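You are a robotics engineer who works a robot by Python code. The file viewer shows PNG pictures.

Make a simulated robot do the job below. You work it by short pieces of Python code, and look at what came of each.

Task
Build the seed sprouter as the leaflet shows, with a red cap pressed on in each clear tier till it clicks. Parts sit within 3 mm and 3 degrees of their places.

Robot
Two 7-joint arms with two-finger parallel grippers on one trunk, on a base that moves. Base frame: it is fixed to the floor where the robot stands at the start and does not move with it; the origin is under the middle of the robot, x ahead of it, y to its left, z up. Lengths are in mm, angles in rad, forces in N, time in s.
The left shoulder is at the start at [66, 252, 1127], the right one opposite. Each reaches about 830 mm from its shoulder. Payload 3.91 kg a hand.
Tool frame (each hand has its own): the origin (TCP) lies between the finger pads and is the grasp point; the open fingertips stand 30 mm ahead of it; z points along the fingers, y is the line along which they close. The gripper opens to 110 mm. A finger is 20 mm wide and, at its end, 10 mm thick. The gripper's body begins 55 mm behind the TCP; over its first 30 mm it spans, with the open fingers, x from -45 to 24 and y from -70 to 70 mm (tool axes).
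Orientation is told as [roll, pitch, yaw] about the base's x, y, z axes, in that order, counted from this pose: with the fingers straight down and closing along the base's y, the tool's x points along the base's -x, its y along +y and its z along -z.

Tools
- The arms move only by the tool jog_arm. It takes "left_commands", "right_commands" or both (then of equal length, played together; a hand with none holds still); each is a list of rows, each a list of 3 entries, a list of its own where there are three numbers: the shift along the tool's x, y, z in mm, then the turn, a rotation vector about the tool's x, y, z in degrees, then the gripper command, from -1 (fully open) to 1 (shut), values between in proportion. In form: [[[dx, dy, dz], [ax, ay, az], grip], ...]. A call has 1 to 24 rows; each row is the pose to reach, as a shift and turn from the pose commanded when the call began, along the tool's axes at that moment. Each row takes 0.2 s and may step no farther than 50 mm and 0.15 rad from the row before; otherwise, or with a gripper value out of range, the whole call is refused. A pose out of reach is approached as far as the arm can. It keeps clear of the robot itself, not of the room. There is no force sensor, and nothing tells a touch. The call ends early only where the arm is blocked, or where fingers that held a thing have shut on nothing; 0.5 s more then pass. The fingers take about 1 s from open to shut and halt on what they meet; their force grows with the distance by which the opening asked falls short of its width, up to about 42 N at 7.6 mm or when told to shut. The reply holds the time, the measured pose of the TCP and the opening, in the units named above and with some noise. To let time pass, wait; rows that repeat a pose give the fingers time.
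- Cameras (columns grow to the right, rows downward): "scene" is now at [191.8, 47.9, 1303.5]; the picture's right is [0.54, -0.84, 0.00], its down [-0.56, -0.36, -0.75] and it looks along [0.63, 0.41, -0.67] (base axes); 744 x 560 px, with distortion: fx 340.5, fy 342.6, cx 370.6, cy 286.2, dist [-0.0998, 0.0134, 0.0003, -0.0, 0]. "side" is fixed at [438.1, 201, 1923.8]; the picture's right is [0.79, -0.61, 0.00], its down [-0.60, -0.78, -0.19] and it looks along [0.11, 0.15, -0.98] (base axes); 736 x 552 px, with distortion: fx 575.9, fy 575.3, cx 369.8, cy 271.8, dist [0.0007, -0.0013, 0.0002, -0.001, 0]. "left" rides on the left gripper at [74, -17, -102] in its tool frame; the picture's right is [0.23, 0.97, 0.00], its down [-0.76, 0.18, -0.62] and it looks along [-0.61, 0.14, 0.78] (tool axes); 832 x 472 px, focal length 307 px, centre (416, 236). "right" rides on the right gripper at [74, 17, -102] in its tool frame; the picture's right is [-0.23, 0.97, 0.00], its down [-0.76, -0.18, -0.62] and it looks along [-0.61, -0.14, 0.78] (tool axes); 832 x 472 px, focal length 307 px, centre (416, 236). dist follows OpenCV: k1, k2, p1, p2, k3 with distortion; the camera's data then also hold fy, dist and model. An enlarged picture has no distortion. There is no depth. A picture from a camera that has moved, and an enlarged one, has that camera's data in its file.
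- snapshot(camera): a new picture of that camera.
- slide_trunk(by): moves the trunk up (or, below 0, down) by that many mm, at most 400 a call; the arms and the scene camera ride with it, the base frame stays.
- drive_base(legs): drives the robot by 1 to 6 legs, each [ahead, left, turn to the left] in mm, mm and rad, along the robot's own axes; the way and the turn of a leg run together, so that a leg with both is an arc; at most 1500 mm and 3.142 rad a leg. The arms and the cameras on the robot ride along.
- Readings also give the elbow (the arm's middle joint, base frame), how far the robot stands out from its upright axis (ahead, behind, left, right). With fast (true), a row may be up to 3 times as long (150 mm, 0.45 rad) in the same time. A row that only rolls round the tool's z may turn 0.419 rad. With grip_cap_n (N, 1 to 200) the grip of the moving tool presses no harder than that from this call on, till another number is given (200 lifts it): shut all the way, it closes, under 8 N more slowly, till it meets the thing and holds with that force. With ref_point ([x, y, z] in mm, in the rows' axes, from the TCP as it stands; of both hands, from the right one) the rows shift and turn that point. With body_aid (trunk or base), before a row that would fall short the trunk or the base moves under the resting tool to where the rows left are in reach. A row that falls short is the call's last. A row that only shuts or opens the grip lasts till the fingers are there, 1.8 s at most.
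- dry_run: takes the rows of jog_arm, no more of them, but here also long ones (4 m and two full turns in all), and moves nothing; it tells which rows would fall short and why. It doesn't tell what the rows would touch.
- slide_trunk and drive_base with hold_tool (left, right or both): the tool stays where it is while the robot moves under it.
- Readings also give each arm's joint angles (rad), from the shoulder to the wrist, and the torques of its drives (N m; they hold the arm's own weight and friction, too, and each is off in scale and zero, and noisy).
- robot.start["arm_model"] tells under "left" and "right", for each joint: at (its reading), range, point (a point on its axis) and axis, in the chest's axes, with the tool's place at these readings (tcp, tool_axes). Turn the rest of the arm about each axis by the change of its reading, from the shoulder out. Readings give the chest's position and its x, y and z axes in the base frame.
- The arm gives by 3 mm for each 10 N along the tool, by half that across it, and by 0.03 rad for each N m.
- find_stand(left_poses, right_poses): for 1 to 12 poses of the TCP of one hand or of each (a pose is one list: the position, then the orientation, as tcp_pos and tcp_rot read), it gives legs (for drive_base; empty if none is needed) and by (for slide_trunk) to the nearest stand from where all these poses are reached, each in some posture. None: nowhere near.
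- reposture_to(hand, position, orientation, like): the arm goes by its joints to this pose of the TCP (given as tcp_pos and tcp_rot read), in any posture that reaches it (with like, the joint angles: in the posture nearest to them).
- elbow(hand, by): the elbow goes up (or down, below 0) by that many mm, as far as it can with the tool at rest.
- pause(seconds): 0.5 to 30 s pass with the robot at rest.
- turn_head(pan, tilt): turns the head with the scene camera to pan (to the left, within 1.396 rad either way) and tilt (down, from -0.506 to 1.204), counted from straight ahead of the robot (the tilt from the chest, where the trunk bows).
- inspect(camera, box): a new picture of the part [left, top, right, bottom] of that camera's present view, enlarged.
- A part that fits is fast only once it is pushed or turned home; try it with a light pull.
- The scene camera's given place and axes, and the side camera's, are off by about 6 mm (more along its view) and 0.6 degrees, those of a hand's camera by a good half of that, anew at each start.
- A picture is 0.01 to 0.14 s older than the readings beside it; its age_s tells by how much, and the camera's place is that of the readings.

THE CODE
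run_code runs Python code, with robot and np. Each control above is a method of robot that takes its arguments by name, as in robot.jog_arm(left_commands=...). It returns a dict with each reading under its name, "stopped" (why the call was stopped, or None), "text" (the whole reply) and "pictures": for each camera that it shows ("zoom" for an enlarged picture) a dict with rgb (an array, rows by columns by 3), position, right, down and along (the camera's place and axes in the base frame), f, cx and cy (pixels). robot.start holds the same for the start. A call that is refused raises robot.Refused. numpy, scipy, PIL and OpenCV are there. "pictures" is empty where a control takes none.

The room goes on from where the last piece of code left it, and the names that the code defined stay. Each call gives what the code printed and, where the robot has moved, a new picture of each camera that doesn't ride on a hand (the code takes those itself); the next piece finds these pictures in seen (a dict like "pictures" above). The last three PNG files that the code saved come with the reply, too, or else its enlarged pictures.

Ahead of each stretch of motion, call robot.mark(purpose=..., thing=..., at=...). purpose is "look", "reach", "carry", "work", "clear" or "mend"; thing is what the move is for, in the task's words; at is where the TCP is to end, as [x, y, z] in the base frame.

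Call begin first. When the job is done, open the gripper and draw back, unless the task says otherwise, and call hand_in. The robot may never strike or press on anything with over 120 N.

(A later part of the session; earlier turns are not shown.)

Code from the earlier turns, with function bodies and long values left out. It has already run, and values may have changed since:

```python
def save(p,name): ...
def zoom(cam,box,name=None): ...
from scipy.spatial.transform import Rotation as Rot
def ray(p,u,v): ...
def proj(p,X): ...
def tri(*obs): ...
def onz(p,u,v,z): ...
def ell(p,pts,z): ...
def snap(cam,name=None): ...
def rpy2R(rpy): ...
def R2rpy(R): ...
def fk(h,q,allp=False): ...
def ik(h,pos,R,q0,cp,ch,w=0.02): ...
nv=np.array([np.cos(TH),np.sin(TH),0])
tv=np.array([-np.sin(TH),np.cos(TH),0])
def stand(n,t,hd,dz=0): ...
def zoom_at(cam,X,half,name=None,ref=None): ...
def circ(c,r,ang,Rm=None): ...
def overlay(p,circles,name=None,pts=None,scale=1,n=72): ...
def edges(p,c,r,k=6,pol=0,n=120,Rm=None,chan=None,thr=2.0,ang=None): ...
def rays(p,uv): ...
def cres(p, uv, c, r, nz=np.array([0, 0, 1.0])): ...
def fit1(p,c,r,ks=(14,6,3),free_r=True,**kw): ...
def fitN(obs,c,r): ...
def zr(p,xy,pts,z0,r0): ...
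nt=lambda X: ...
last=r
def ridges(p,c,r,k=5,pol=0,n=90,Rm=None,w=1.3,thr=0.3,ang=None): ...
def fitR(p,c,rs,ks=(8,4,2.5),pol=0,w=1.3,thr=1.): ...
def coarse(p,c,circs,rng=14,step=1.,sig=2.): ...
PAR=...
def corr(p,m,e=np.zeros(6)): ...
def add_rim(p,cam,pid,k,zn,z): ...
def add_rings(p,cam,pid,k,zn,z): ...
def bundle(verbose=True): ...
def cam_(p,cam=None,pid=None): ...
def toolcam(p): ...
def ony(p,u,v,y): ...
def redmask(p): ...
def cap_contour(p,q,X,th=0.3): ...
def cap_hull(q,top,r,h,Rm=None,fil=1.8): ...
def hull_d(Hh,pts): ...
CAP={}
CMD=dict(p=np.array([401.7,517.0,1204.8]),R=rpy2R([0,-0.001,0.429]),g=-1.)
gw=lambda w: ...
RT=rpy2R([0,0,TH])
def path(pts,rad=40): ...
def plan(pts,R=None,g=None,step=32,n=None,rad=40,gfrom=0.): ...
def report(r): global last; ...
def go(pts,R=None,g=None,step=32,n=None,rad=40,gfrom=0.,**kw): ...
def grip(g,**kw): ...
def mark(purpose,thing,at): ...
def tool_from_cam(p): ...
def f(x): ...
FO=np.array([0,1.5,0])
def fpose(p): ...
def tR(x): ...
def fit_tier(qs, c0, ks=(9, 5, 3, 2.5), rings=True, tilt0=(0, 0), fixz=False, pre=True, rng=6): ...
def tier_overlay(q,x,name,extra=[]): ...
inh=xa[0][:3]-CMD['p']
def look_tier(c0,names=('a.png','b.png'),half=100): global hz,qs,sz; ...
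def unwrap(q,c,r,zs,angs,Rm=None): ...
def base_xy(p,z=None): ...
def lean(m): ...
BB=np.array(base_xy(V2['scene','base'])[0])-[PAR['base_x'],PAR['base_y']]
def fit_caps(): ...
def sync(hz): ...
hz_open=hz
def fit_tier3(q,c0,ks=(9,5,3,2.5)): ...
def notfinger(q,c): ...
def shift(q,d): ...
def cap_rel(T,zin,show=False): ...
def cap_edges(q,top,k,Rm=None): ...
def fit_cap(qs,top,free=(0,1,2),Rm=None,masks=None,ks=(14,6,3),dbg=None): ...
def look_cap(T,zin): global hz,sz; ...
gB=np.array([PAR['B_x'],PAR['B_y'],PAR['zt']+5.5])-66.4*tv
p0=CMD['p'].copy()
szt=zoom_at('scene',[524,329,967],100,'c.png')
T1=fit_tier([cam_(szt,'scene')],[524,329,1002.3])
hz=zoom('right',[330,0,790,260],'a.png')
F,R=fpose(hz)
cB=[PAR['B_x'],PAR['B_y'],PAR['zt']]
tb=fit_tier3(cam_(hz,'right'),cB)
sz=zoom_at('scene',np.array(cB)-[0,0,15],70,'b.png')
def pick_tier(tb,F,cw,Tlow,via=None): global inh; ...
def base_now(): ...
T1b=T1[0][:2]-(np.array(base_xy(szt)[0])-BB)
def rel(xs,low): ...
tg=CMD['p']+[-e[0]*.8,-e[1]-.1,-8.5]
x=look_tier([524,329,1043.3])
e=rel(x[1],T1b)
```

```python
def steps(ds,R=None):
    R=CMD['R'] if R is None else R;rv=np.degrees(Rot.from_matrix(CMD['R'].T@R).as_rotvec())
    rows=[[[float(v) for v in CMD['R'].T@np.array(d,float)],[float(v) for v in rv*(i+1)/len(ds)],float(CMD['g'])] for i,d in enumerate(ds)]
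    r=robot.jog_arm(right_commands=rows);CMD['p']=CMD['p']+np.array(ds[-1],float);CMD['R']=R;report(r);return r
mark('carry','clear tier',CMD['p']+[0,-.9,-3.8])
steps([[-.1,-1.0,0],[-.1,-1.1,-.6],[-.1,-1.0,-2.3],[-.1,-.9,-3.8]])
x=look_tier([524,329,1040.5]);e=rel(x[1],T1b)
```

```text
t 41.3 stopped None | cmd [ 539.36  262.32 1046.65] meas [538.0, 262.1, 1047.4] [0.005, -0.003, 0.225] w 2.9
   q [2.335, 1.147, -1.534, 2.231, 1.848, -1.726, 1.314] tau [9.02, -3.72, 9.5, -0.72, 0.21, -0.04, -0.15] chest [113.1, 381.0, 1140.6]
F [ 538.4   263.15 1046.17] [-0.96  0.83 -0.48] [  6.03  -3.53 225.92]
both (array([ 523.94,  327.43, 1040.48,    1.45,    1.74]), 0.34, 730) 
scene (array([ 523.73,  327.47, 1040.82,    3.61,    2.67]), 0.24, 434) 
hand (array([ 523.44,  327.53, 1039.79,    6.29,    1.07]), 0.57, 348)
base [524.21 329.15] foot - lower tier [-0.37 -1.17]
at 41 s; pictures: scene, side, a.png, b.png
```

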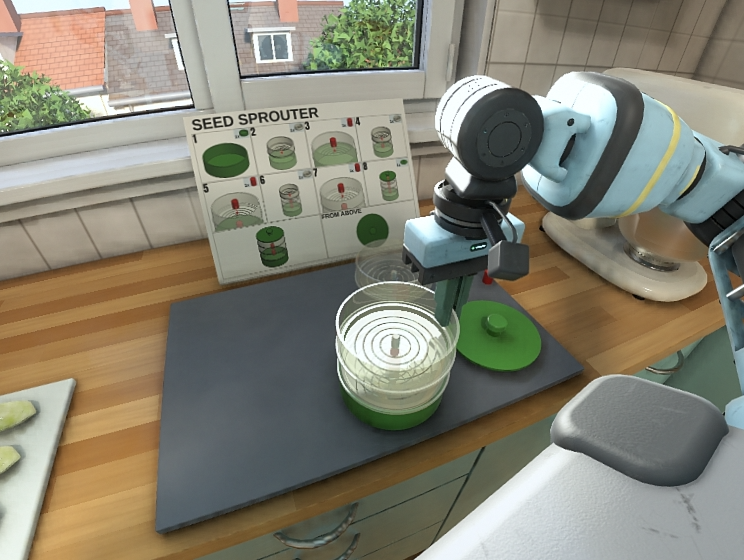

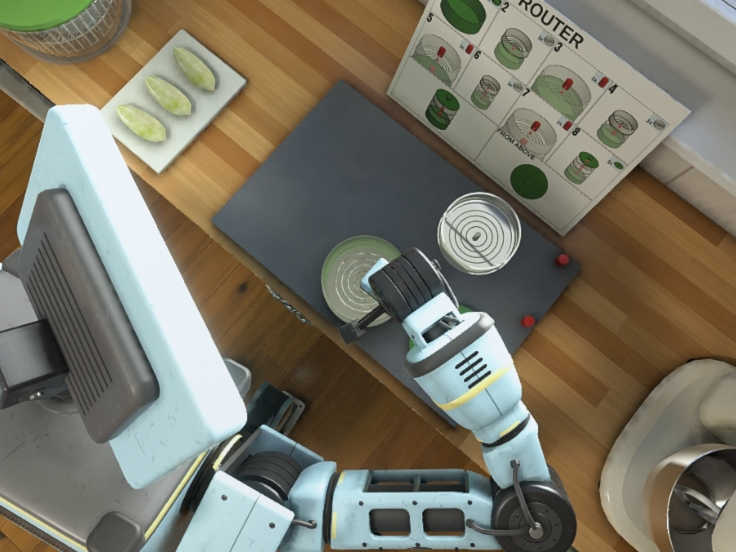

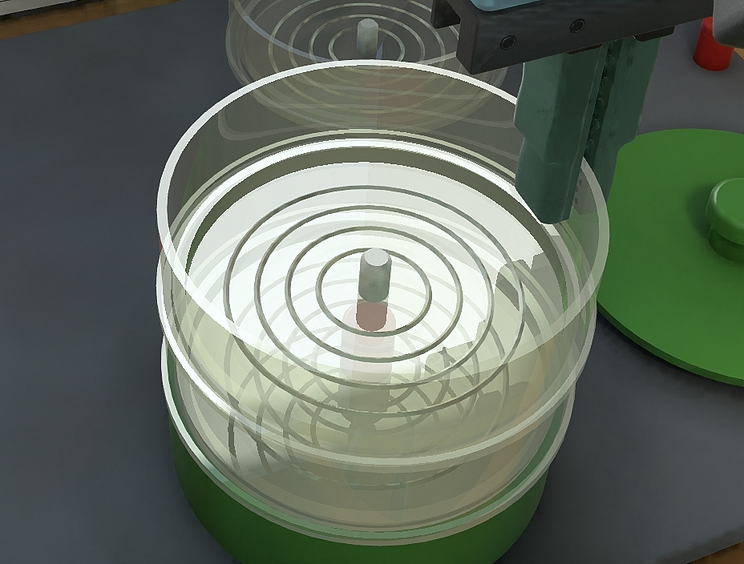

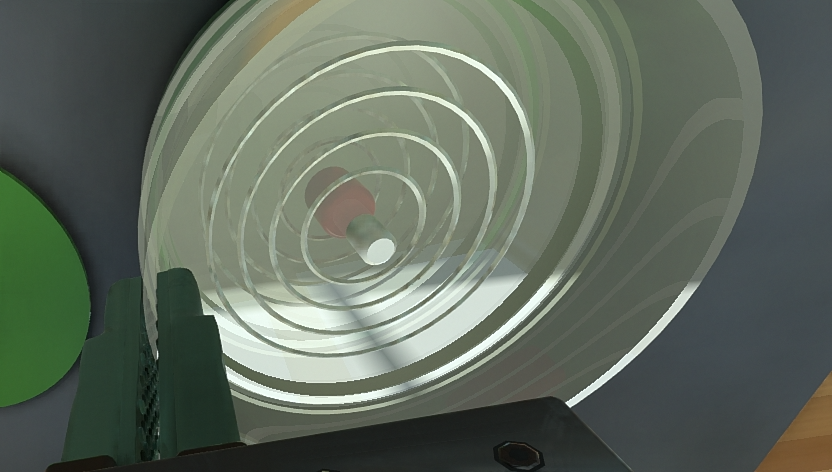

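```python
def to_cap(k,zup):
    global hz,sz
    mark('clear','clear tier',np.r_[CMD['p'][:2],zup])
    grip(gw(34))
    gc=CAP[k][:3]+[0,0,12.6]
    mark('reach','red cap',gc)
    p0=CMD['p'].copy();u=(gc-p0)[:2];u/=np.linalg.norm(u)
    pts=[np.r_[p0[:2],zup],np.r_[p0[:2]+u*70,zup],gc+[0,0,65],gc+[0,0,28]]
    rows,*_=plan(pts,RT,None,rad=25,step=42);t=robot.dry_run(right_commands=rows)['text'];print(t);assert 'every row' in t
    go(pts,R=RT,rad=25,step=42)
    hz=zoom('right',[330,110,510,260],'a.png');F,R=fpose(hz);print(F-CMD['p'],R2rpy(R)*1000)
    q=cam_(hz,'right');a=fit_cap([q],CAP[k][:3],(0,1),ks=(22,12,6,3));b=fit_cap([q],a[0],ks=(4,3));print(a,b,RT.T@(a[0]-F))
    return a[0],F
ctop,F=to_cap('c3',1102)
szt=zoom_at('scene',[524,329,1005],105,'c.png')
T2=fit_tier([cam_(szt,'scene')],[524,328,1040.3]);print(T2,base_now())
```

```text
t 42.0 stopped None | cmd [ 539.36  262.32 1046.65] meas [537.9, 262.1, 1047.4] [0.005, -0.003, 0.225] w 34.0
   q [2.335, 1.147, -1.534, 2.231, 1.848, -1.726, 1.314] tau [8.84, -3.4, 9.17, -0.83, 0.12, -0.01, -0.17] chest [113.1, 381.0, 1140.6]
every row is in reach
t 44.7 stopped None | cmd [711.   114.01 988.58] meas [710.3, 114.0, 989.3] [0.007, -0.005, 0.227] w 34.0
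   q [2.201, 1.309, -1.621, 1.646, 1.621, -1.662, 0.545] tau [9.34, -3.24, 10.96, 0.52, 0.06, -0.04, -0.13] chest [113.1, 381.0, 1140.9]
[-0.18  0.18  0.8 ] [  6.47  -3.78 227.13]
(array([711.05, 113.74, 947.98]), 0.61, 100) (array([710.38, 113.75, 949.48]), 0.25, 100) [-0.13 -0.49 41.4 ]
(array([ 523.71,  327.56, 1040.47,   -0.74,    2.25]), 0.22, 452) [524.3  329.14]
at 45 s; pictures: scene, side, a.png, c.png
```

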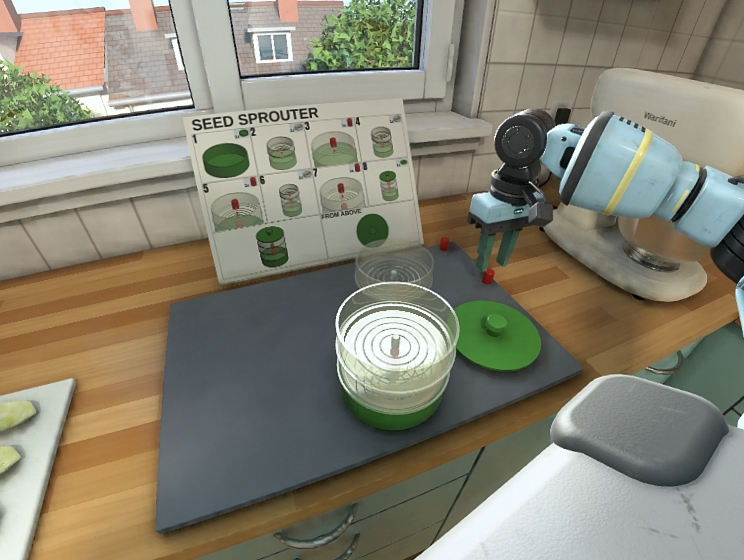

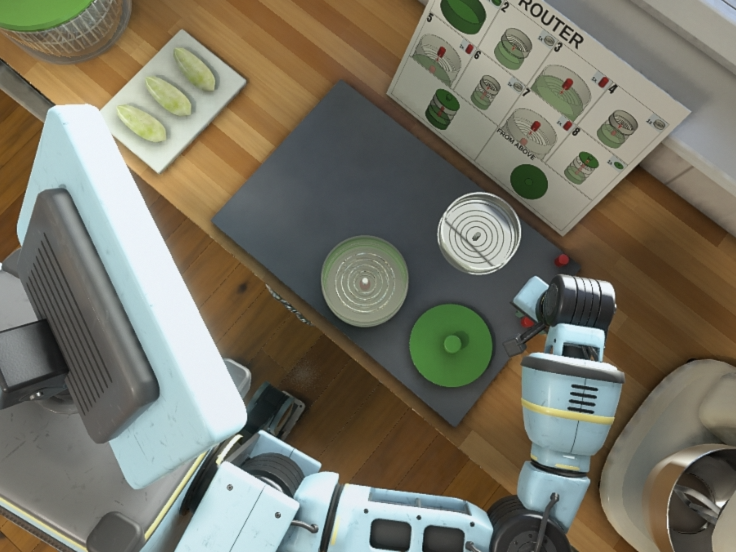

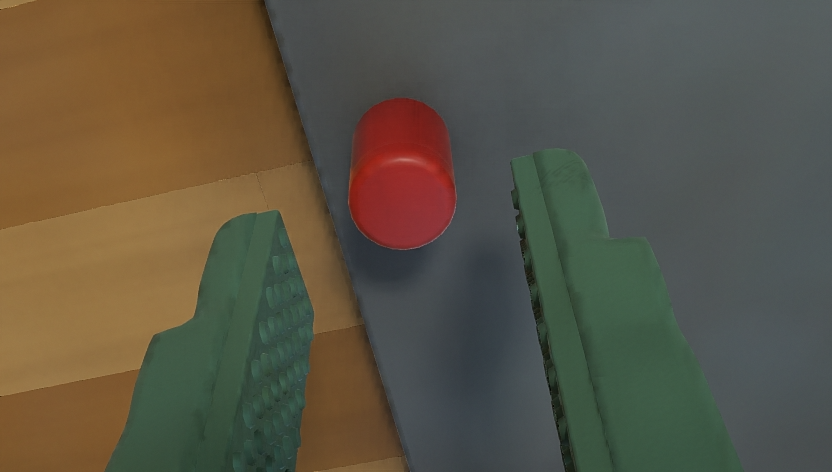

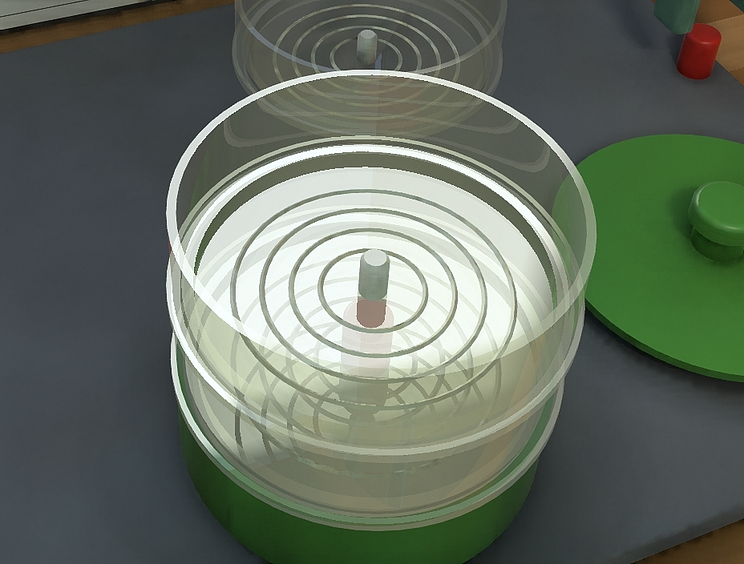

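```python
def pick_cap(ctop,F,T,dz=0.):
    global hz_open
    tg=CMD['p']+(ctop-F)+[0,0,12.6+dz]
    mark('reach','red cap',tg)
    go([tg],n=3,g=gw(28))
    hz_open=zoom('right',[330,110,510,260],'c.png');Fg,R=fpose(hz_open);q=cam_(hz_open,'right')
    a=fit_cap([q],ctop,(0,1));b=fit_cap([q],a[0],ks=(4,3));d=R.T@(b[0]-Fg);print(R.T@(a[0]-Fg),d)
    assert abs(d[0])<2.5 and abs(d[1])<2.5
    r=grip(1);assert 14<r['right_grip_width']<19
    zin=(d[2]+(R.T@(a[0]-Fg))[2])/2
    CMD['p']=(Fg+np.array(r['right_tcp_pos'])+RT@FO)/2
    tg=np.r_[T[:2],T[2]-26.3+24.1+zin+5]+nv*d[0]
    mark('carry','red cap',tg-[0,0,11])
    p0=CMD['p'].copy();zt=T[2]+62;u=(p0-tg)[:2];u/=np.linalg.norm(u)
    go([p0+[0,0,60],np.r_[tg[:2]+u*135,zt],np.r_[tg[:2],zt],tg],rad=28,step=40)
    return look_cap(T,zin),zin
e,zin=pick_cap(ctop,F,T2[0],dz=.6);print(zin)
```

```text
t 45.7 stopped None | cmd [711.23 113.55 960.37] meas [710.5, 114.1, 961.1] [0.001, -0.004, 0.225] w 29.0
   q [2.145, 1.312, -1.635, 1.655, 1.599, -1.597, 0.546] tau [9.75, -2.27, 10.65, 0.42, 0.07, -0.05, -0.14] chest [113.0, 381.0, 1140.9]
[ 0.35 -0.74 12.4 ] [ 0.57 -0.7  12.01]
t 46.2 stopped None | cmd [711.23 113.55 960.37] meas [710.5, 114.1, 961.0] [0.001, -0.004, 0.225] w 16.7
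   q [2.145, 1.312, -1.635, 1.655, 1.599, -1.597, 0.546] tau [9.61, -2.54, 11.1, 0.21, 0.12, -0.15, -0.14] chest [113.0, 381.0, 1140.9]
t 49.5 stopped None | cmd [ 524.26  327.68 1055.48] meas [521.6, 324.8, 1055.6] [0.001, -0.004, 0.225] w 16.7
   q [2.342, 0.937, -1.536, 2.182, 1.874, -1.691, 1.471] tau [10.53, -2.8, 9.81, -1.17, 0.16, -0.22, -0.17] chest [112.8, 379.7, 1142.8]
F [ 521.71  325.54 1054.94] [-2.55 -2.14 -0.54] [  1.94  -3.65 227.19]
tier hand (array([ 523.13,  327.4 , 1040.09]), array([ 523.13,  327.4 , 1040.1 ]), 0.25) 
tier scene (array([ 523.91,  327.47, 1040.18]), array([ 523.95,  327.48, 1040.19]), 0.27)
cap in tool [ 0.44 -0.03 12.21] 0.23
hand: cap top - tier [-1.81 -1.95  2.64] [-1.81 -1.96  2.64]
scene: cap top - tier [-1.78 -1.93  2.64] 0.2
both (array([-1.79, -1.94,  2.61]), 0.24, 105)
12.206886706478373
at 50 s; pictures: scene, side, c.png, a.png, b.png
```

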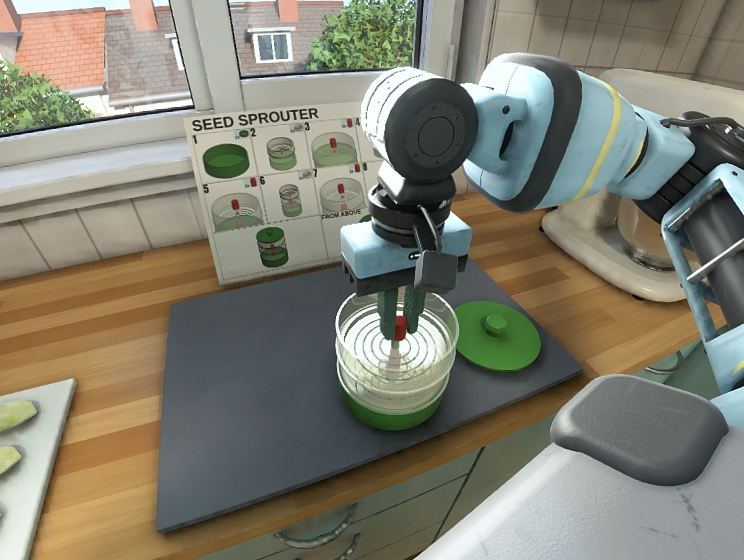

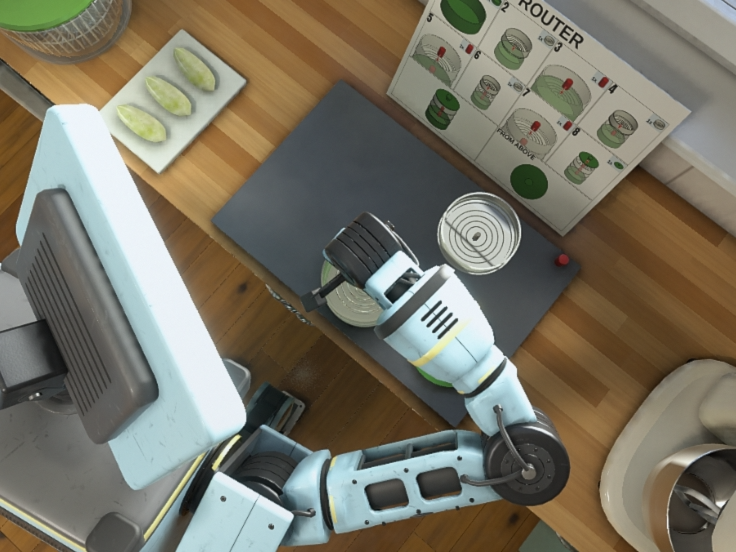

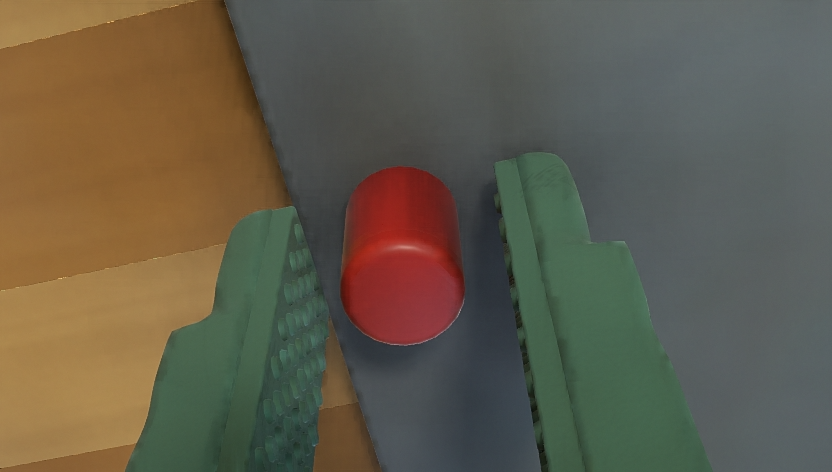

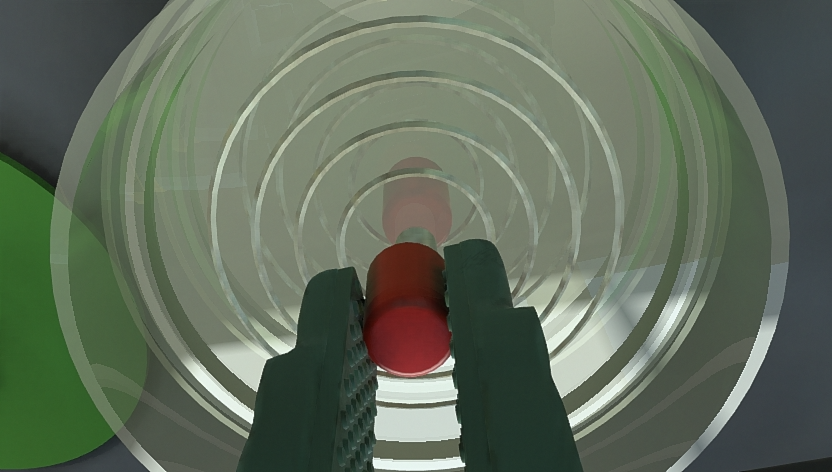

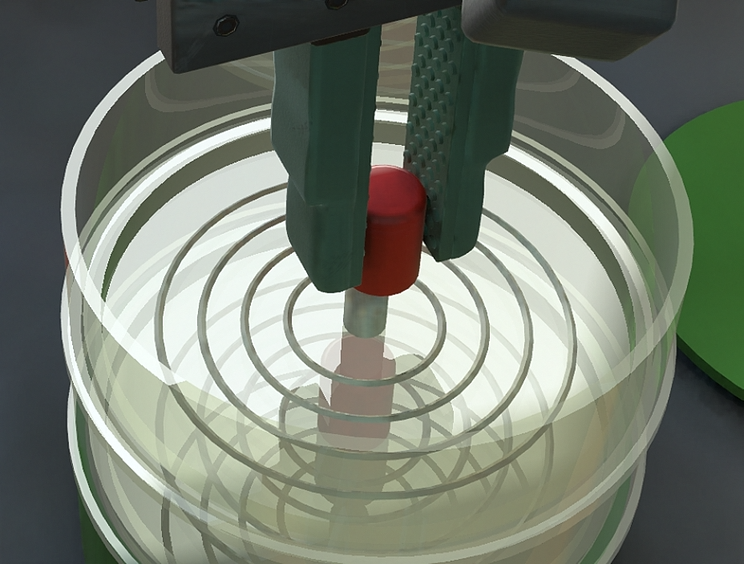

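```python
mark('carry','red cap',CMD['p']+[2,2,-11])
steps([[1.5,1.5,-1],[2.0,2.0,-3],[2.0,2.0,-7],[2.0,2.0,-11]])
e=look_cap(T2[0],zin)
```

```text
t 50.6 stopped None | cmd [ 526.26  329.68 1044.48] meas [526.2, 328.3, 1049.7] [0.002, -0.006, 0.226] w 16.7
   q [2.327, 0.93, -1.539, 2.169, 1.852, -1.684, 1.463] tau [6.83, -3.49, 5.58, 0.29, 0.13, 0.21, -0.15] chest [111.5, 379.3, 1142.1]
F [ 526.28  329.47 1050.24] [ 0.02 -0.21  5.77] [  2.37  -6.48 224.84]
tier hand (array([ 523.51,  328.36, 1040.35]), array([ 523.52,  328.36, 1040.36]), 0.26) 
tier scene (array([ 523.71,  327.6 , 1040.34]), array([ 523.74,  327.61, 1040.36]), 0.3)
cap in tool [ 0.37 -0.02 12.2 ] 0.3
hand: cap top - tier [ 2.48  1.05 -2.32] [ 2.48  1.05 -2.33]
scene: cap top - tier [ 2.45  1.11 -2.33] 0.3
both (array([ 2.54,  1.06, -2.44]), 0.27, 108)
at 51 s; pictures: scene, side, a.png, b.png
```

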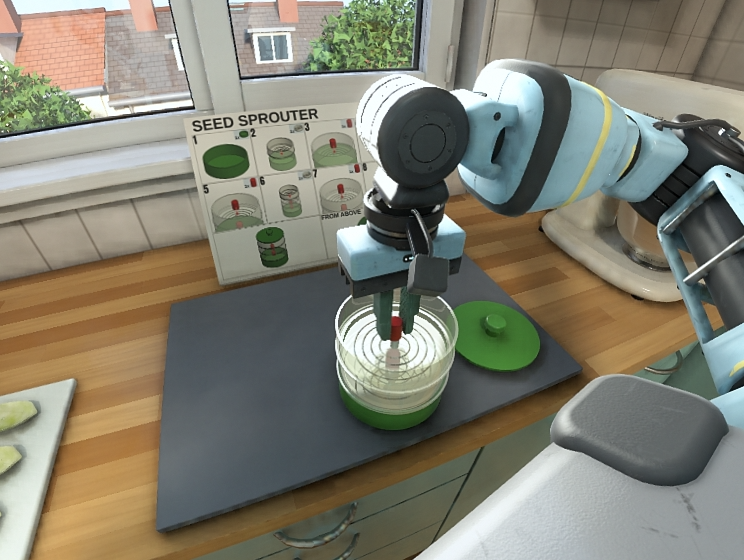

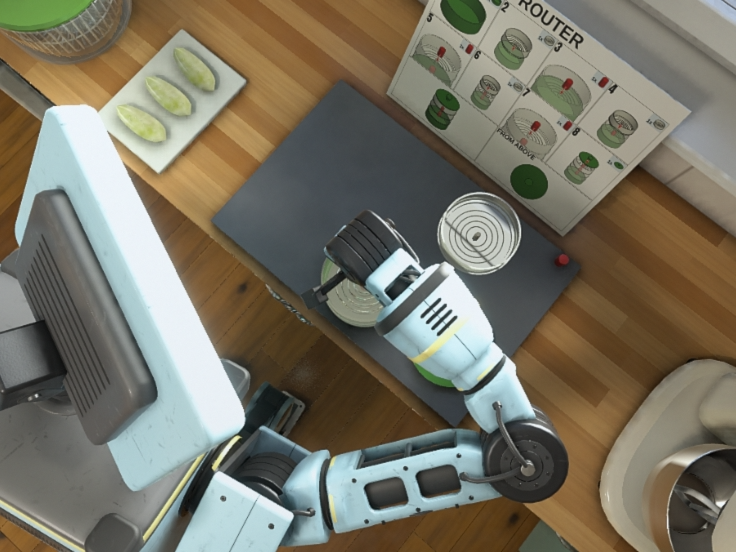

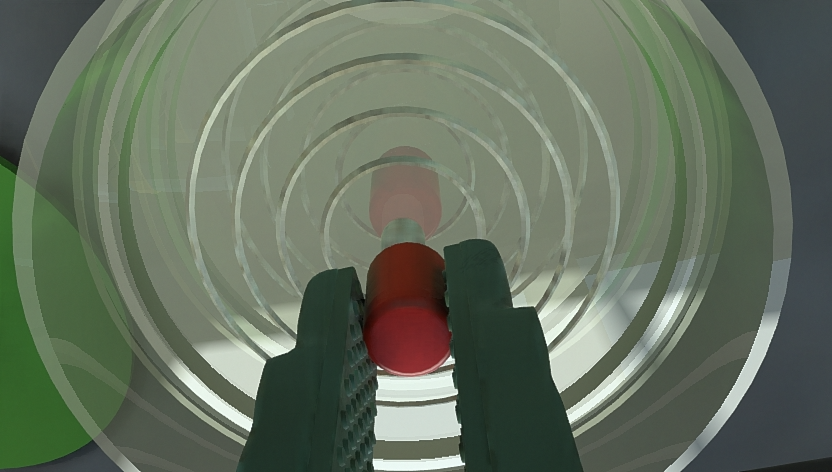

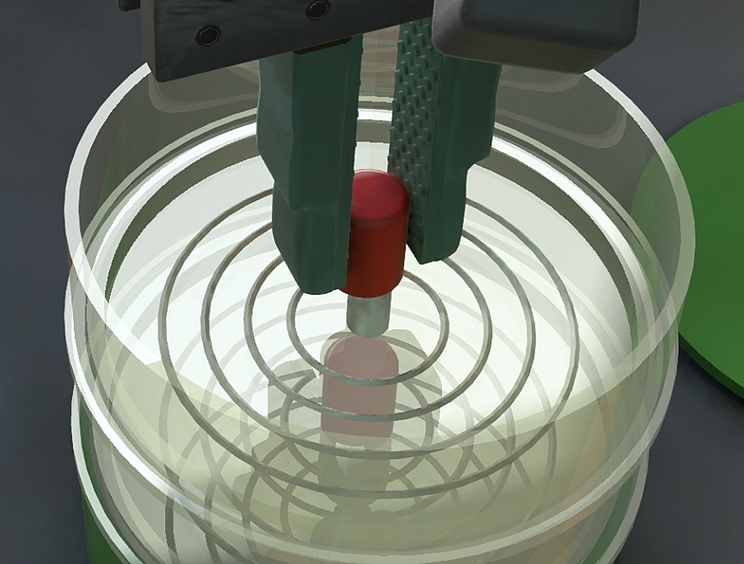

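```python
mark('mend','red cap',CMD['p']+[-2.3,-1.2,7.3])
steps([[0,0,3.5],[-.6,-.3,6.8],[-2.3,-1.2,7.3]])
e=look_cap(T2[0],zin)
```

```text
t 51.4 stopped None | cmd [ 523.96  328.48 1051.78] meas [524.6, 326.5, 1051.9] [0.002, -0.005, 0.226] w 16.7
   q [2.33, 0.93, -1.536, 2.175, 1.861, -1.688, 1.47] tau [10.39, -3.06, 9.55, -0.76, 0.12, -0.12, -0.12] chest [113.3, 380.2, 1142.3]
F [ 524.69  328.23 1051.1 ] [ 0.73 -0.25 -0.68] [ -1.35  -3.72 224.79]
tier hand (array([ 523.94,  327.39, 1040.03]), array([ 523.94,  327.39, 1040.04]), 0.32) 
tier scene (array([ 523.93,  327.51, 1040.17]), array([ 523.95,  327.53, 1040.2 ]), 0.26)
cap in tool [ 0.46 -0.08 12.21] 0.22
hand: cap top - tier [ 0.38  0.65 -1.14] [ 0.37  0.66 -1.15]
scene: cap top - tier [ 0.4   0.65 -1.15] 0.29
both (array([ 0.34,  0.67, -1.08]), 0.23, 110)
at 51 s; pictures: scene, side, a.png, b.png
```

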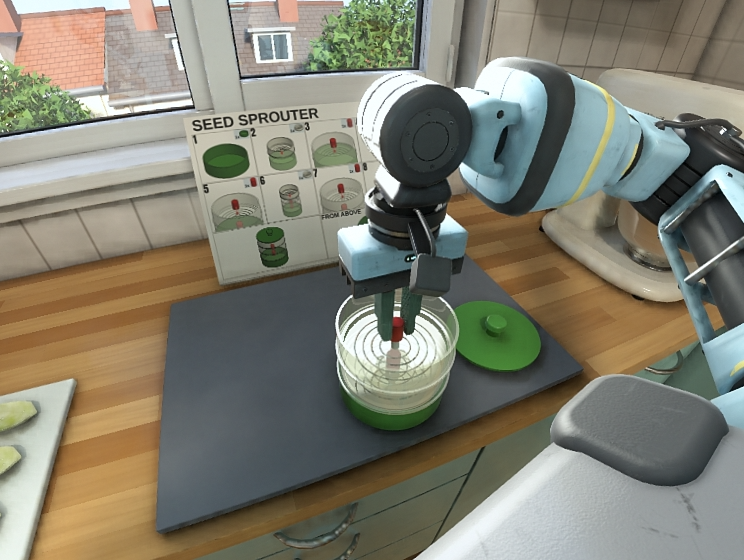

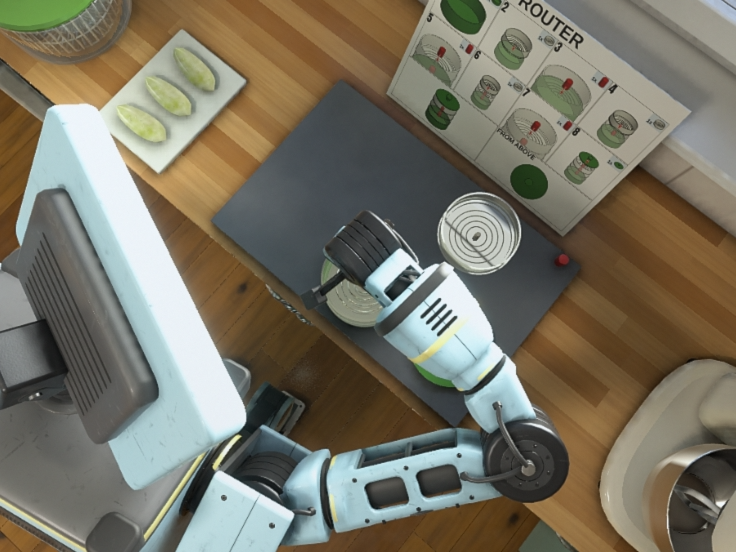

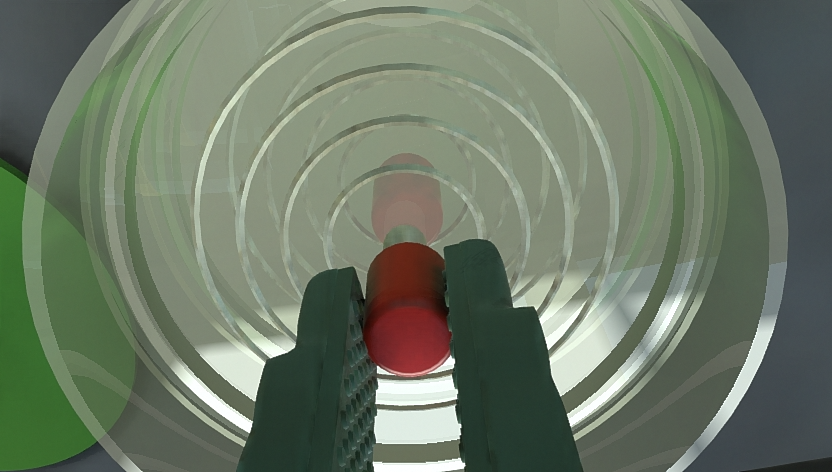

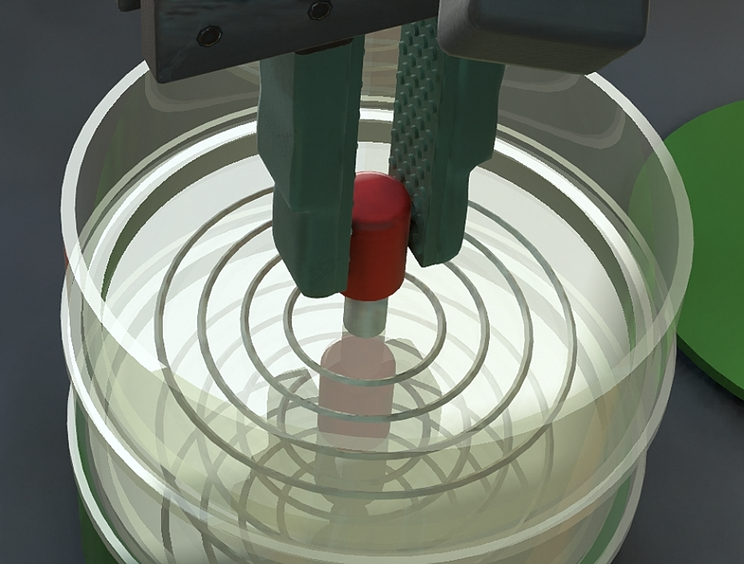

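```python
mark('carry','red cap',CMD['p']+[-.2,-.4,-6])
steps([[-.2,-.4,-1.2],[-.2,-.4,-3.5],[-.2,-.4,-6]])
e=look_cap(T2[0],zin)
```

```text
t 52.3 stopped None | cmd [ 523.76  328.08 1045.78] meas [523.4, 326.6, 1044.8] [0.003, -0.002, 0.226] w 16.7
   q [2.316, 0.935, -1.541, 2.185, 1.847, -1.679, 1.471] tau [10.26, -2.68, 9.22, -0.42, 0.1, -0.01, -0.17] chest [113.4, 380.3, 1142.3]
F [ 524.77  327.85 1045.23] [ 1.01 -0.23 -0.54] [  2.19  -2.28 224.74]
tier hand (array([ 524.3 ,  328.24, 1040.62]), array([ 524.31,  328.25, 1040.64]), 0.28) 
tier scene (array([ 523.97,  327.49, 1040.1 ]), array([ 523.99,  327.51, 1040.12]), 0.29)
cap in tool [ 0.48 -0.03 12.21] 0.01
hand: cap top - tier [ 0.04 -0.5  -7.59] [ 0.03 -0.5  -7.61]
scene: cap top - tier [ 0.08 -0.47 -7.61] 0.28
both (array([ 0.02, -0.48, -7.59]), 0.21, 114)
at 52 s; pictures: scene, side, a.png, b.png
```

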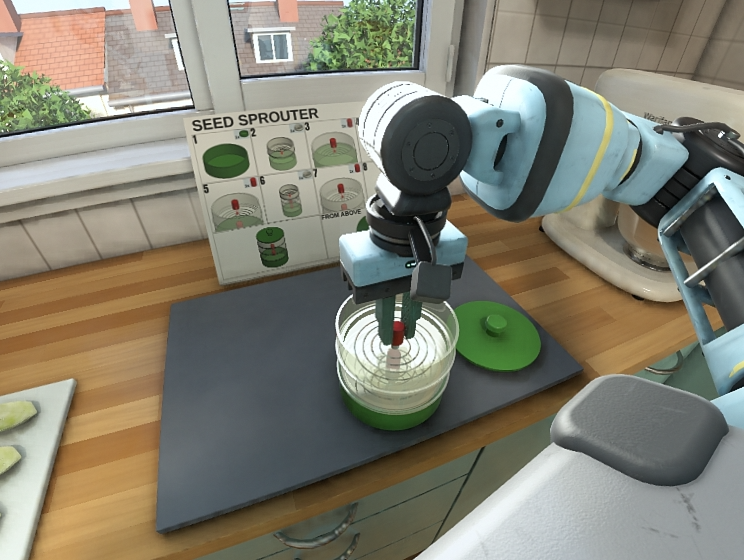

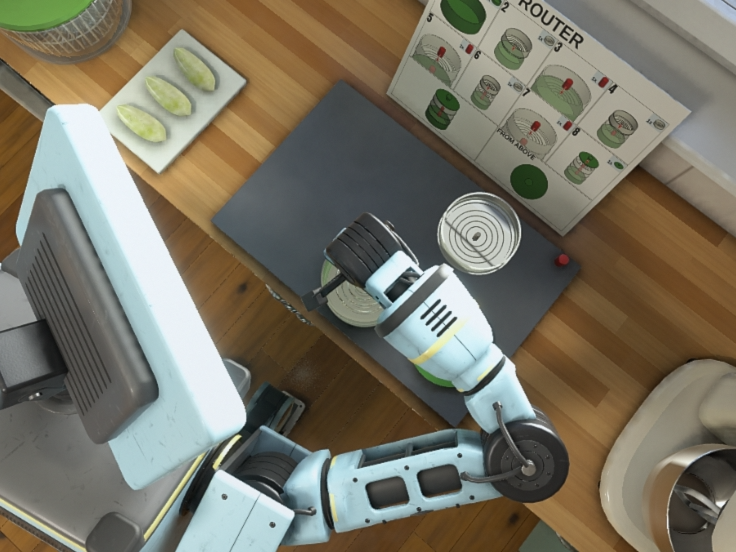

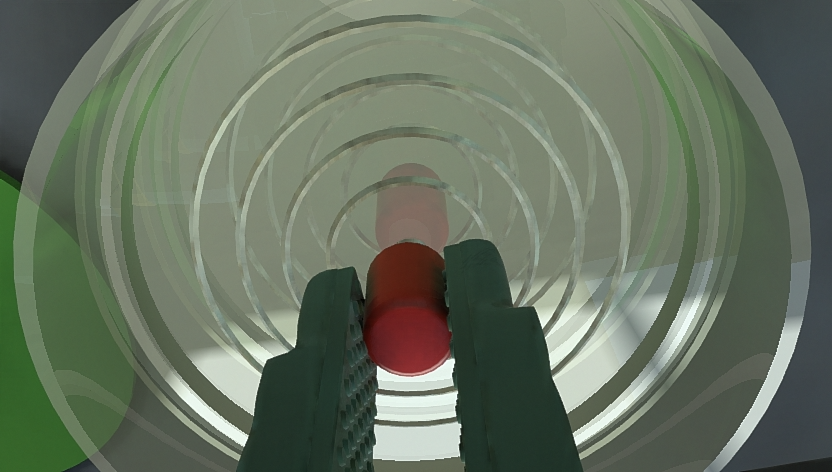

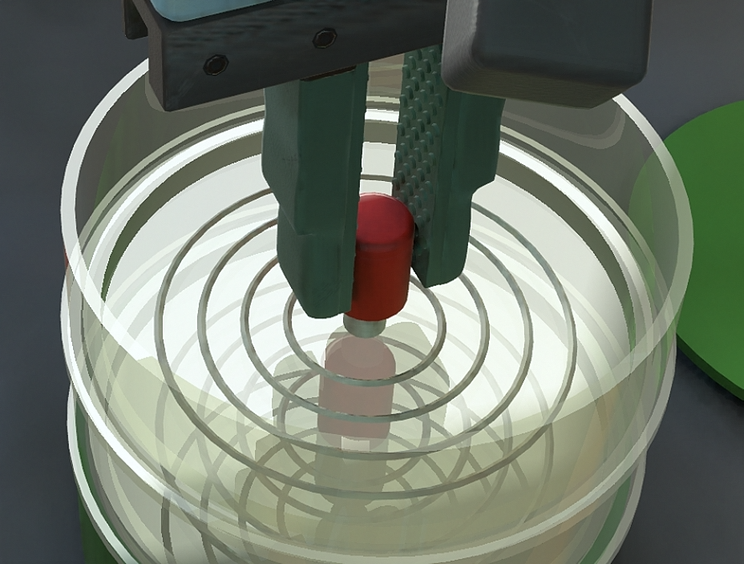

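```python
def press_pull(T,zin,e,side=(0,0)):
    neutral=CMD['p']+[-e[0],-e[1],-(18.0+e[2])]
    mark('work','red cap',neutral)
    go([neutral-[0,0,7.5]],n=5)
    e=look_cap(T,zin)
    assert e[2][2]<-17.4
    mark('work','red cap',neutral+[0,0,3])
    go([neutral+[side[0],side[1],3.0]],n=3)
    return neutral,look_cap(T[:3]+[0,0,2],zin)
neutral,e=press_pull(T2[0],zin,e[2],side=(0.1,.6))
```

```text
t 53.5 stopped None | cmd [ 523.75  328.56 1027.86] meas [523.6, 327.1, 1034.3] [0.0, -0.008, 0.226] w 16.7
   q [2.293, 0.937, -1.548, 2.196, 1.817, -1.662, 1.478] tau [5.7, -3.37, 4.6, -0.23, 0.03, 0.38, -0.13] chest [113.1, 380.5, 1141.6]
F [ 523.2   327.67 1034.73] [-0.54 -0.89  6.87] [ -0.55  -7.05 224.57]
tier hand (array([ 522.94,  327.62, 1040.41]), array([ 522.95,  327.61, 1040.44]), 0.36) 
tier scene (array([ 523.2 ,  327.92, 1040.23]), array([ 523.2 ,  327.94, 1040.26]), 0.32)
cap in tool [ 0.41 -0.07 12.2 ] 0.21
hand: cap top - tier [ -0.04  -0.09 -17.88] [ -0.04  -0.09 -17.91]
scene: cap top - tier [ -0.06  -0.03 -17.91] 0.14
both (array([  0.07,  -0.09, -18.1 ]), 0.15, 112)
t 54.4 stopped None | cmd [ 523.85  329.16 1038.36] meas [523.1, 327.9, 1037.0] [-0.001, -0.002, 0.228] w 16.7
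   q [2.297, 0.932, -1.543, 2.19, 1.826, -1.669, 1.478] tau [10.65, -3.41, 9.87, -0.78, 0.07, -0.07, -0.14] chest [113.2, 382.0, 1142.4]
F [ 523.83  329.88 1037.83] [-0.02  0.72 -0.54] [  1.29  -4.7  225.59]
tier hand (array([ 523.43,  329.83, 1043.5 ]), array([ 523.44,  329.83, 1043.52]), 0.27) 
tier scene (array([ 523.68,  329.42, 1042.65]), array([ 523.67,  329.44, 1042.68]), 0.29)
cap in tool [ 0.45 -0.04 12.2 ] 0.2
hand: cap top - tier [  0.02  -0.06 -17.88] [  0.01  -0.06 -17.9 ]
scene: cap top - tier [ -0.04  -0.03 -17.9 ] 0.22
both (array([  0.12,  -0.07, -18.09]), 0.18, 115)
at 54 s; pictures: scene, side, a.png, b.png
```

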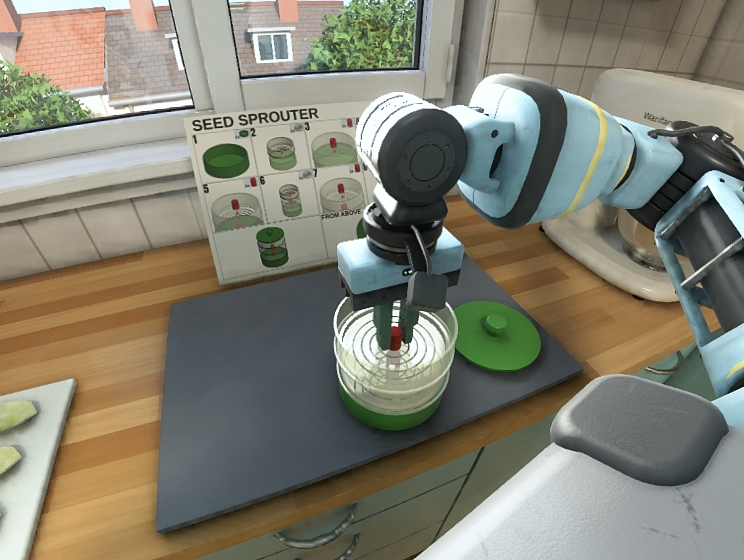

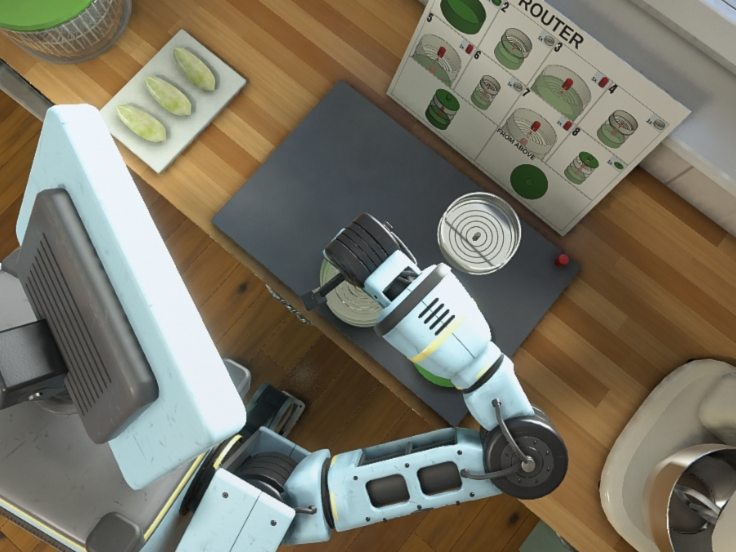

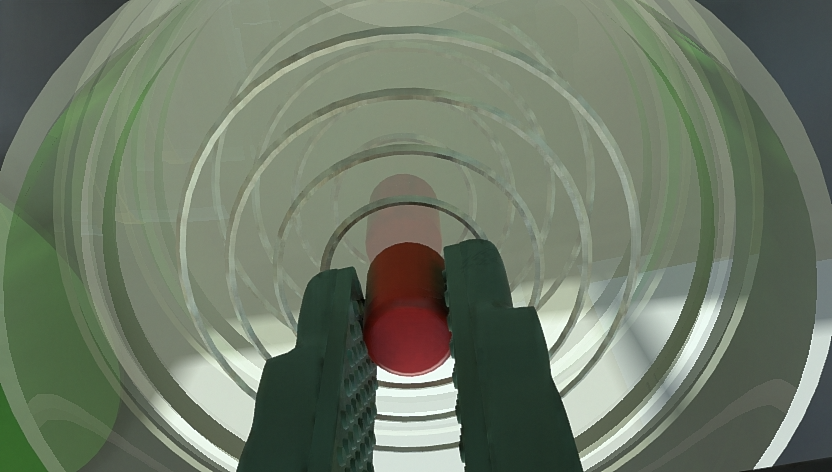

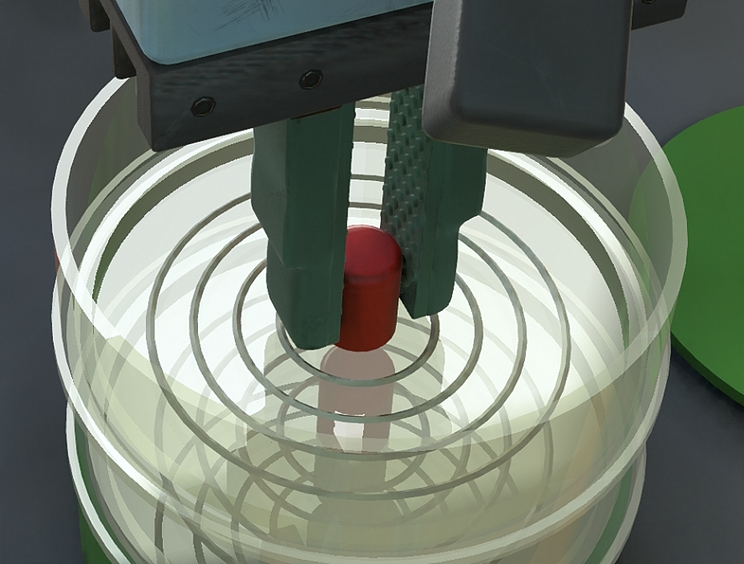

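```python
tg=CMD['p']+[.2,-.1,-3.3]
mark('work','red cap',tg)
go([tg],n=2)
mark('clear','red cap',tg+[0,0,62])
grip(gw(36))
cC=[PAR['C_x'],PAR['C_y'],PAR['zt']]
gC=np.array(cC)+[0,0,5.5]-66.4*tv
mark('reach','clear tier',gC)
p0=CMD['p'].copy();u=(gC-p0)[:2];u/=np.linalg.norm(u)
go([np.r_[p0[:2],1102],np.r_[p0[:2]+u*125,1102],gC+[0,0,80],gC+[0,0,40]],rad=25,step=42)
szt=zoom_at('scene',[524,329,1005],105,'c.png')
T2=fit_tier([cam_(szt,'scene')],[524,329,1040.3]);b=base_now();print(T2,b);T2b=T2[0][:2]-b
hz=zoom('right',[330,0,790,260],'a.png');F,R=fpose(hz);print(F-CMD['p'],R2rpy(R)*1000)
tb=fit_tier3(cam_(hz,'right'),cC);print(tb,RT.T@(tb[0]-F))
```

```text
t 55.2 stopped None | cmd [ 524.05  329.06 1035.06] meas [524.6, 327.3, 1034.4] [0.001, -0.002, 0.228] w 16.7
   q [2.29, 0.935, -1.545, 2.19, 1.819, -1.665, 1.475] tau [11.08, -3.62, 9.83, -1.23, 0.14, -0.14, -0.16] chest [113.1, 382.0, 1142.5]
t 55.8 stopped None | cmd [ 524.05  329.06 1035.06] meas [524.7, 327.5, 1034.4] [0.001, -0.002, 0.228] w 35.6
   q [2.29, 0.935, -1.545, 2.19, 1.819, -1.667, 1.475] tau [10.2, -2.45, 9.52, -0.86, 0.12, -0.09, -0.16] chest [113.1, 382.0, 1142.5]
t 58.6 stopped None | cmd [ 752.78  219.24 1015.54] meas [752.7, 217.0, 1014.7] [-0.001, -0.002, 0.228] w 35.6
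   q [2.204, 0.991, -1.587, 1.412, 1.637, -1.698, 0.63] tau [12.73, -2.69, 10.69, 0.42, 0.04, -0.03, -0.05] chest [114.8, 380.2, 1141.2]
(array([ 524.58,  328.75, 1040.4 ,   -0.16,    1.94]), 0.23, 440) [524.24 329.22]
[ 2.37 -2.16 -1.85] [  0.06  -2.52 225.17]
(array([738.93, 283.78, 969.14]), array([738.98, 283.76, 969.17]), 0.37) [ 0.92 68.64 44.55]
at 59 s; pictures: scene, side, c.png, a.png
```

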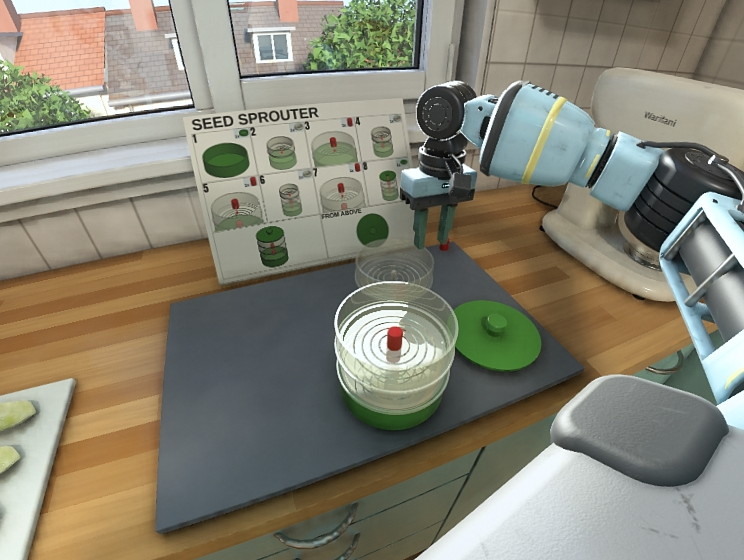

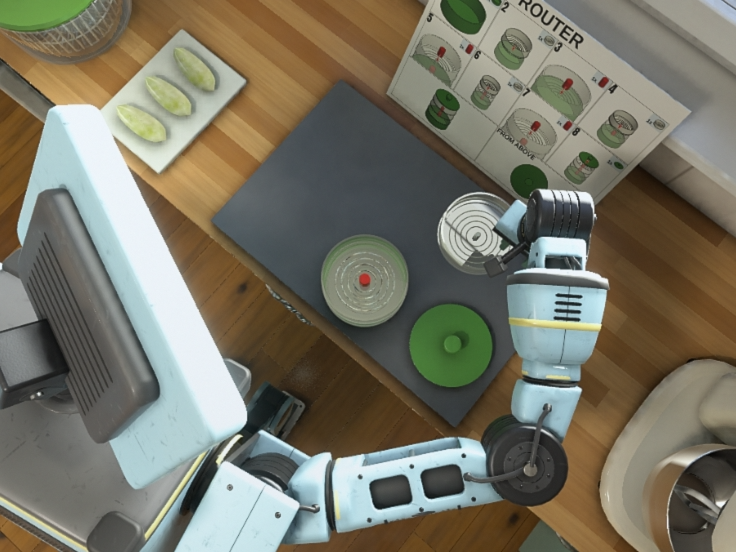

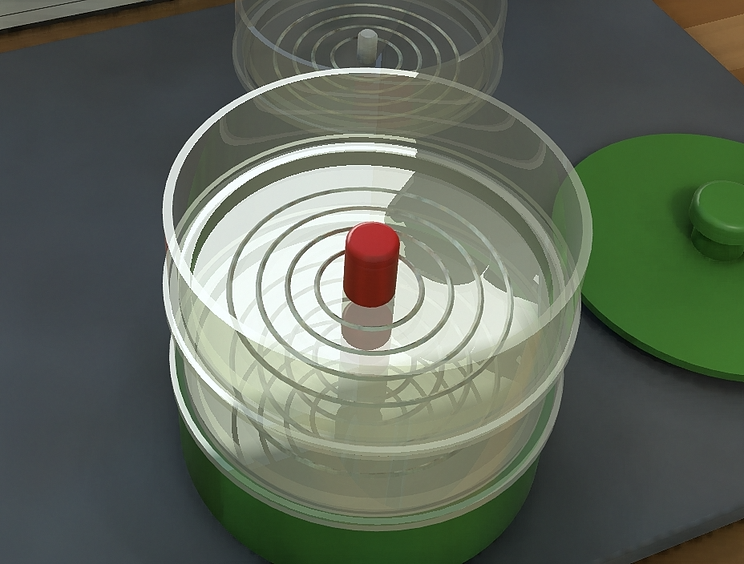

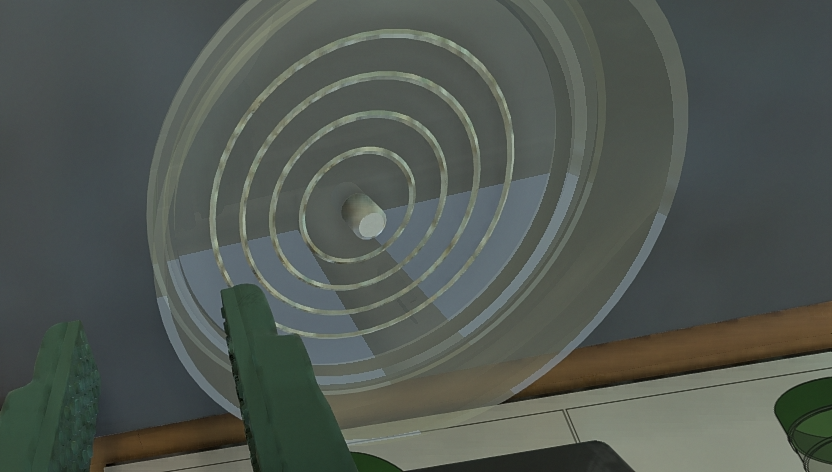

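```python
CMD['p']=CMD['p']+[.65,-.4,-.5]
tg=gC+[-.3,.65,.5]
mark('reach','clear tier',tg)
go([tg],n=3);r=grip(1);assert 1.5<r['right_grip_width']<5
h=zoom('right',[340,0,832,290],'c.png');Fg,Rg=fpose(h);t=fit_tier3(cam_(h,'right'),cC)[0];print('in tool',RT.T@(t-Fg),t,Fg-CMD['p'])
inh=t-Fg
seat=np.r_[T2[0][:2],T2[0][2]+38]-inh
mark('carry','clear tier',seat)
p0=CMD['p'].copy();zt=seat[2]+34;u=(seat-p0)[:2];u/=np.linalg.norm(u)
pts=[p0+[0,0,50],np.r_[p0[:2]+u*30,zt],np.r_[seat[:2],zt],seat+[0,0,11]]
rows,*_=plan(pts,lean(3),None,rad=24,step=36);tx=robot.dry_run(right_commands=rows)['text'];print(tx);assert 'every row' in tx
go(pts,R=lean(3),rad=24,step=36)
x=look_tier(CMD['p']+inh,half=112);e=rel(x[1],T2b);print(last['robot x, y, heading'])
```

```text
t 59.6 stopped None | cmd [752.48 219.89 976.04] meas [751.4, 217.2, 976.7] [-0.001, -0.002, 0.228] w 35.6
   q [2.166, 1.004, -1.641, 1.442, 1.628, -1.607, 0.642] tau [12.12, -3.51, 10.39, 0.06, 0.03, 0.01, -0.18] chest [114.9, 380.2, 1141.2]
t 60.3 stopped None | cmd [752.48 219.89 976.04] meas [752.7, 218.7, 976.0] [-0.001, -0.002, 0.229] w 2.8
   q [2.164, 1.002, -1.641, 1.44, 1.628, -1.607, 0.642] tau [12.6, -1.88, 10.41, 0.16, 0.07, -0.12, -0.16] chest [114.9, 380.2, 1141.3]
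in tool [-0.05 66.17  5.81] [737.06 284.23 970.5 ] [-0.7  -0.16  0.28]
every row is in reach
t 63.4 stopped None | cmd [ 539.3   264.24 1095.21] meas [538.1, 261.8, 1094.1] [0.003, -0.003, 0.225] w 2.8
   q [2.416, 1.107, -1.477, 2.161, 1.951, -1.819, 1.316] tau [9.33, -4.28, 9.72, -1.43, 0.19, 0.02, -0.19] chest [113.2, 380.9, 1139.3]
F [ 539.12  263.96 1093.18] [-0.18 -0.28 -2.03] [  4.66  -3.36 223.98]
both (array([ 525.18,  328.31, 1088.96,   -0.32,    0.03]), 0.38, 691) 
scene (array([ 524.7 ,  328.51, 1089.52,    2.74,    1.55]), 0.23, 444) 
hand (array([ 524.67,  328.33, 1088.48,   -3.98,   -4.13]), 0.63, 328)
base [524.27 329.24] foot - lower tier [ 0.02 -0.13]
[71.2, 358.8, 0.433]
at 63 s; pictures: scene, side, c.png, a.png, b.png
```

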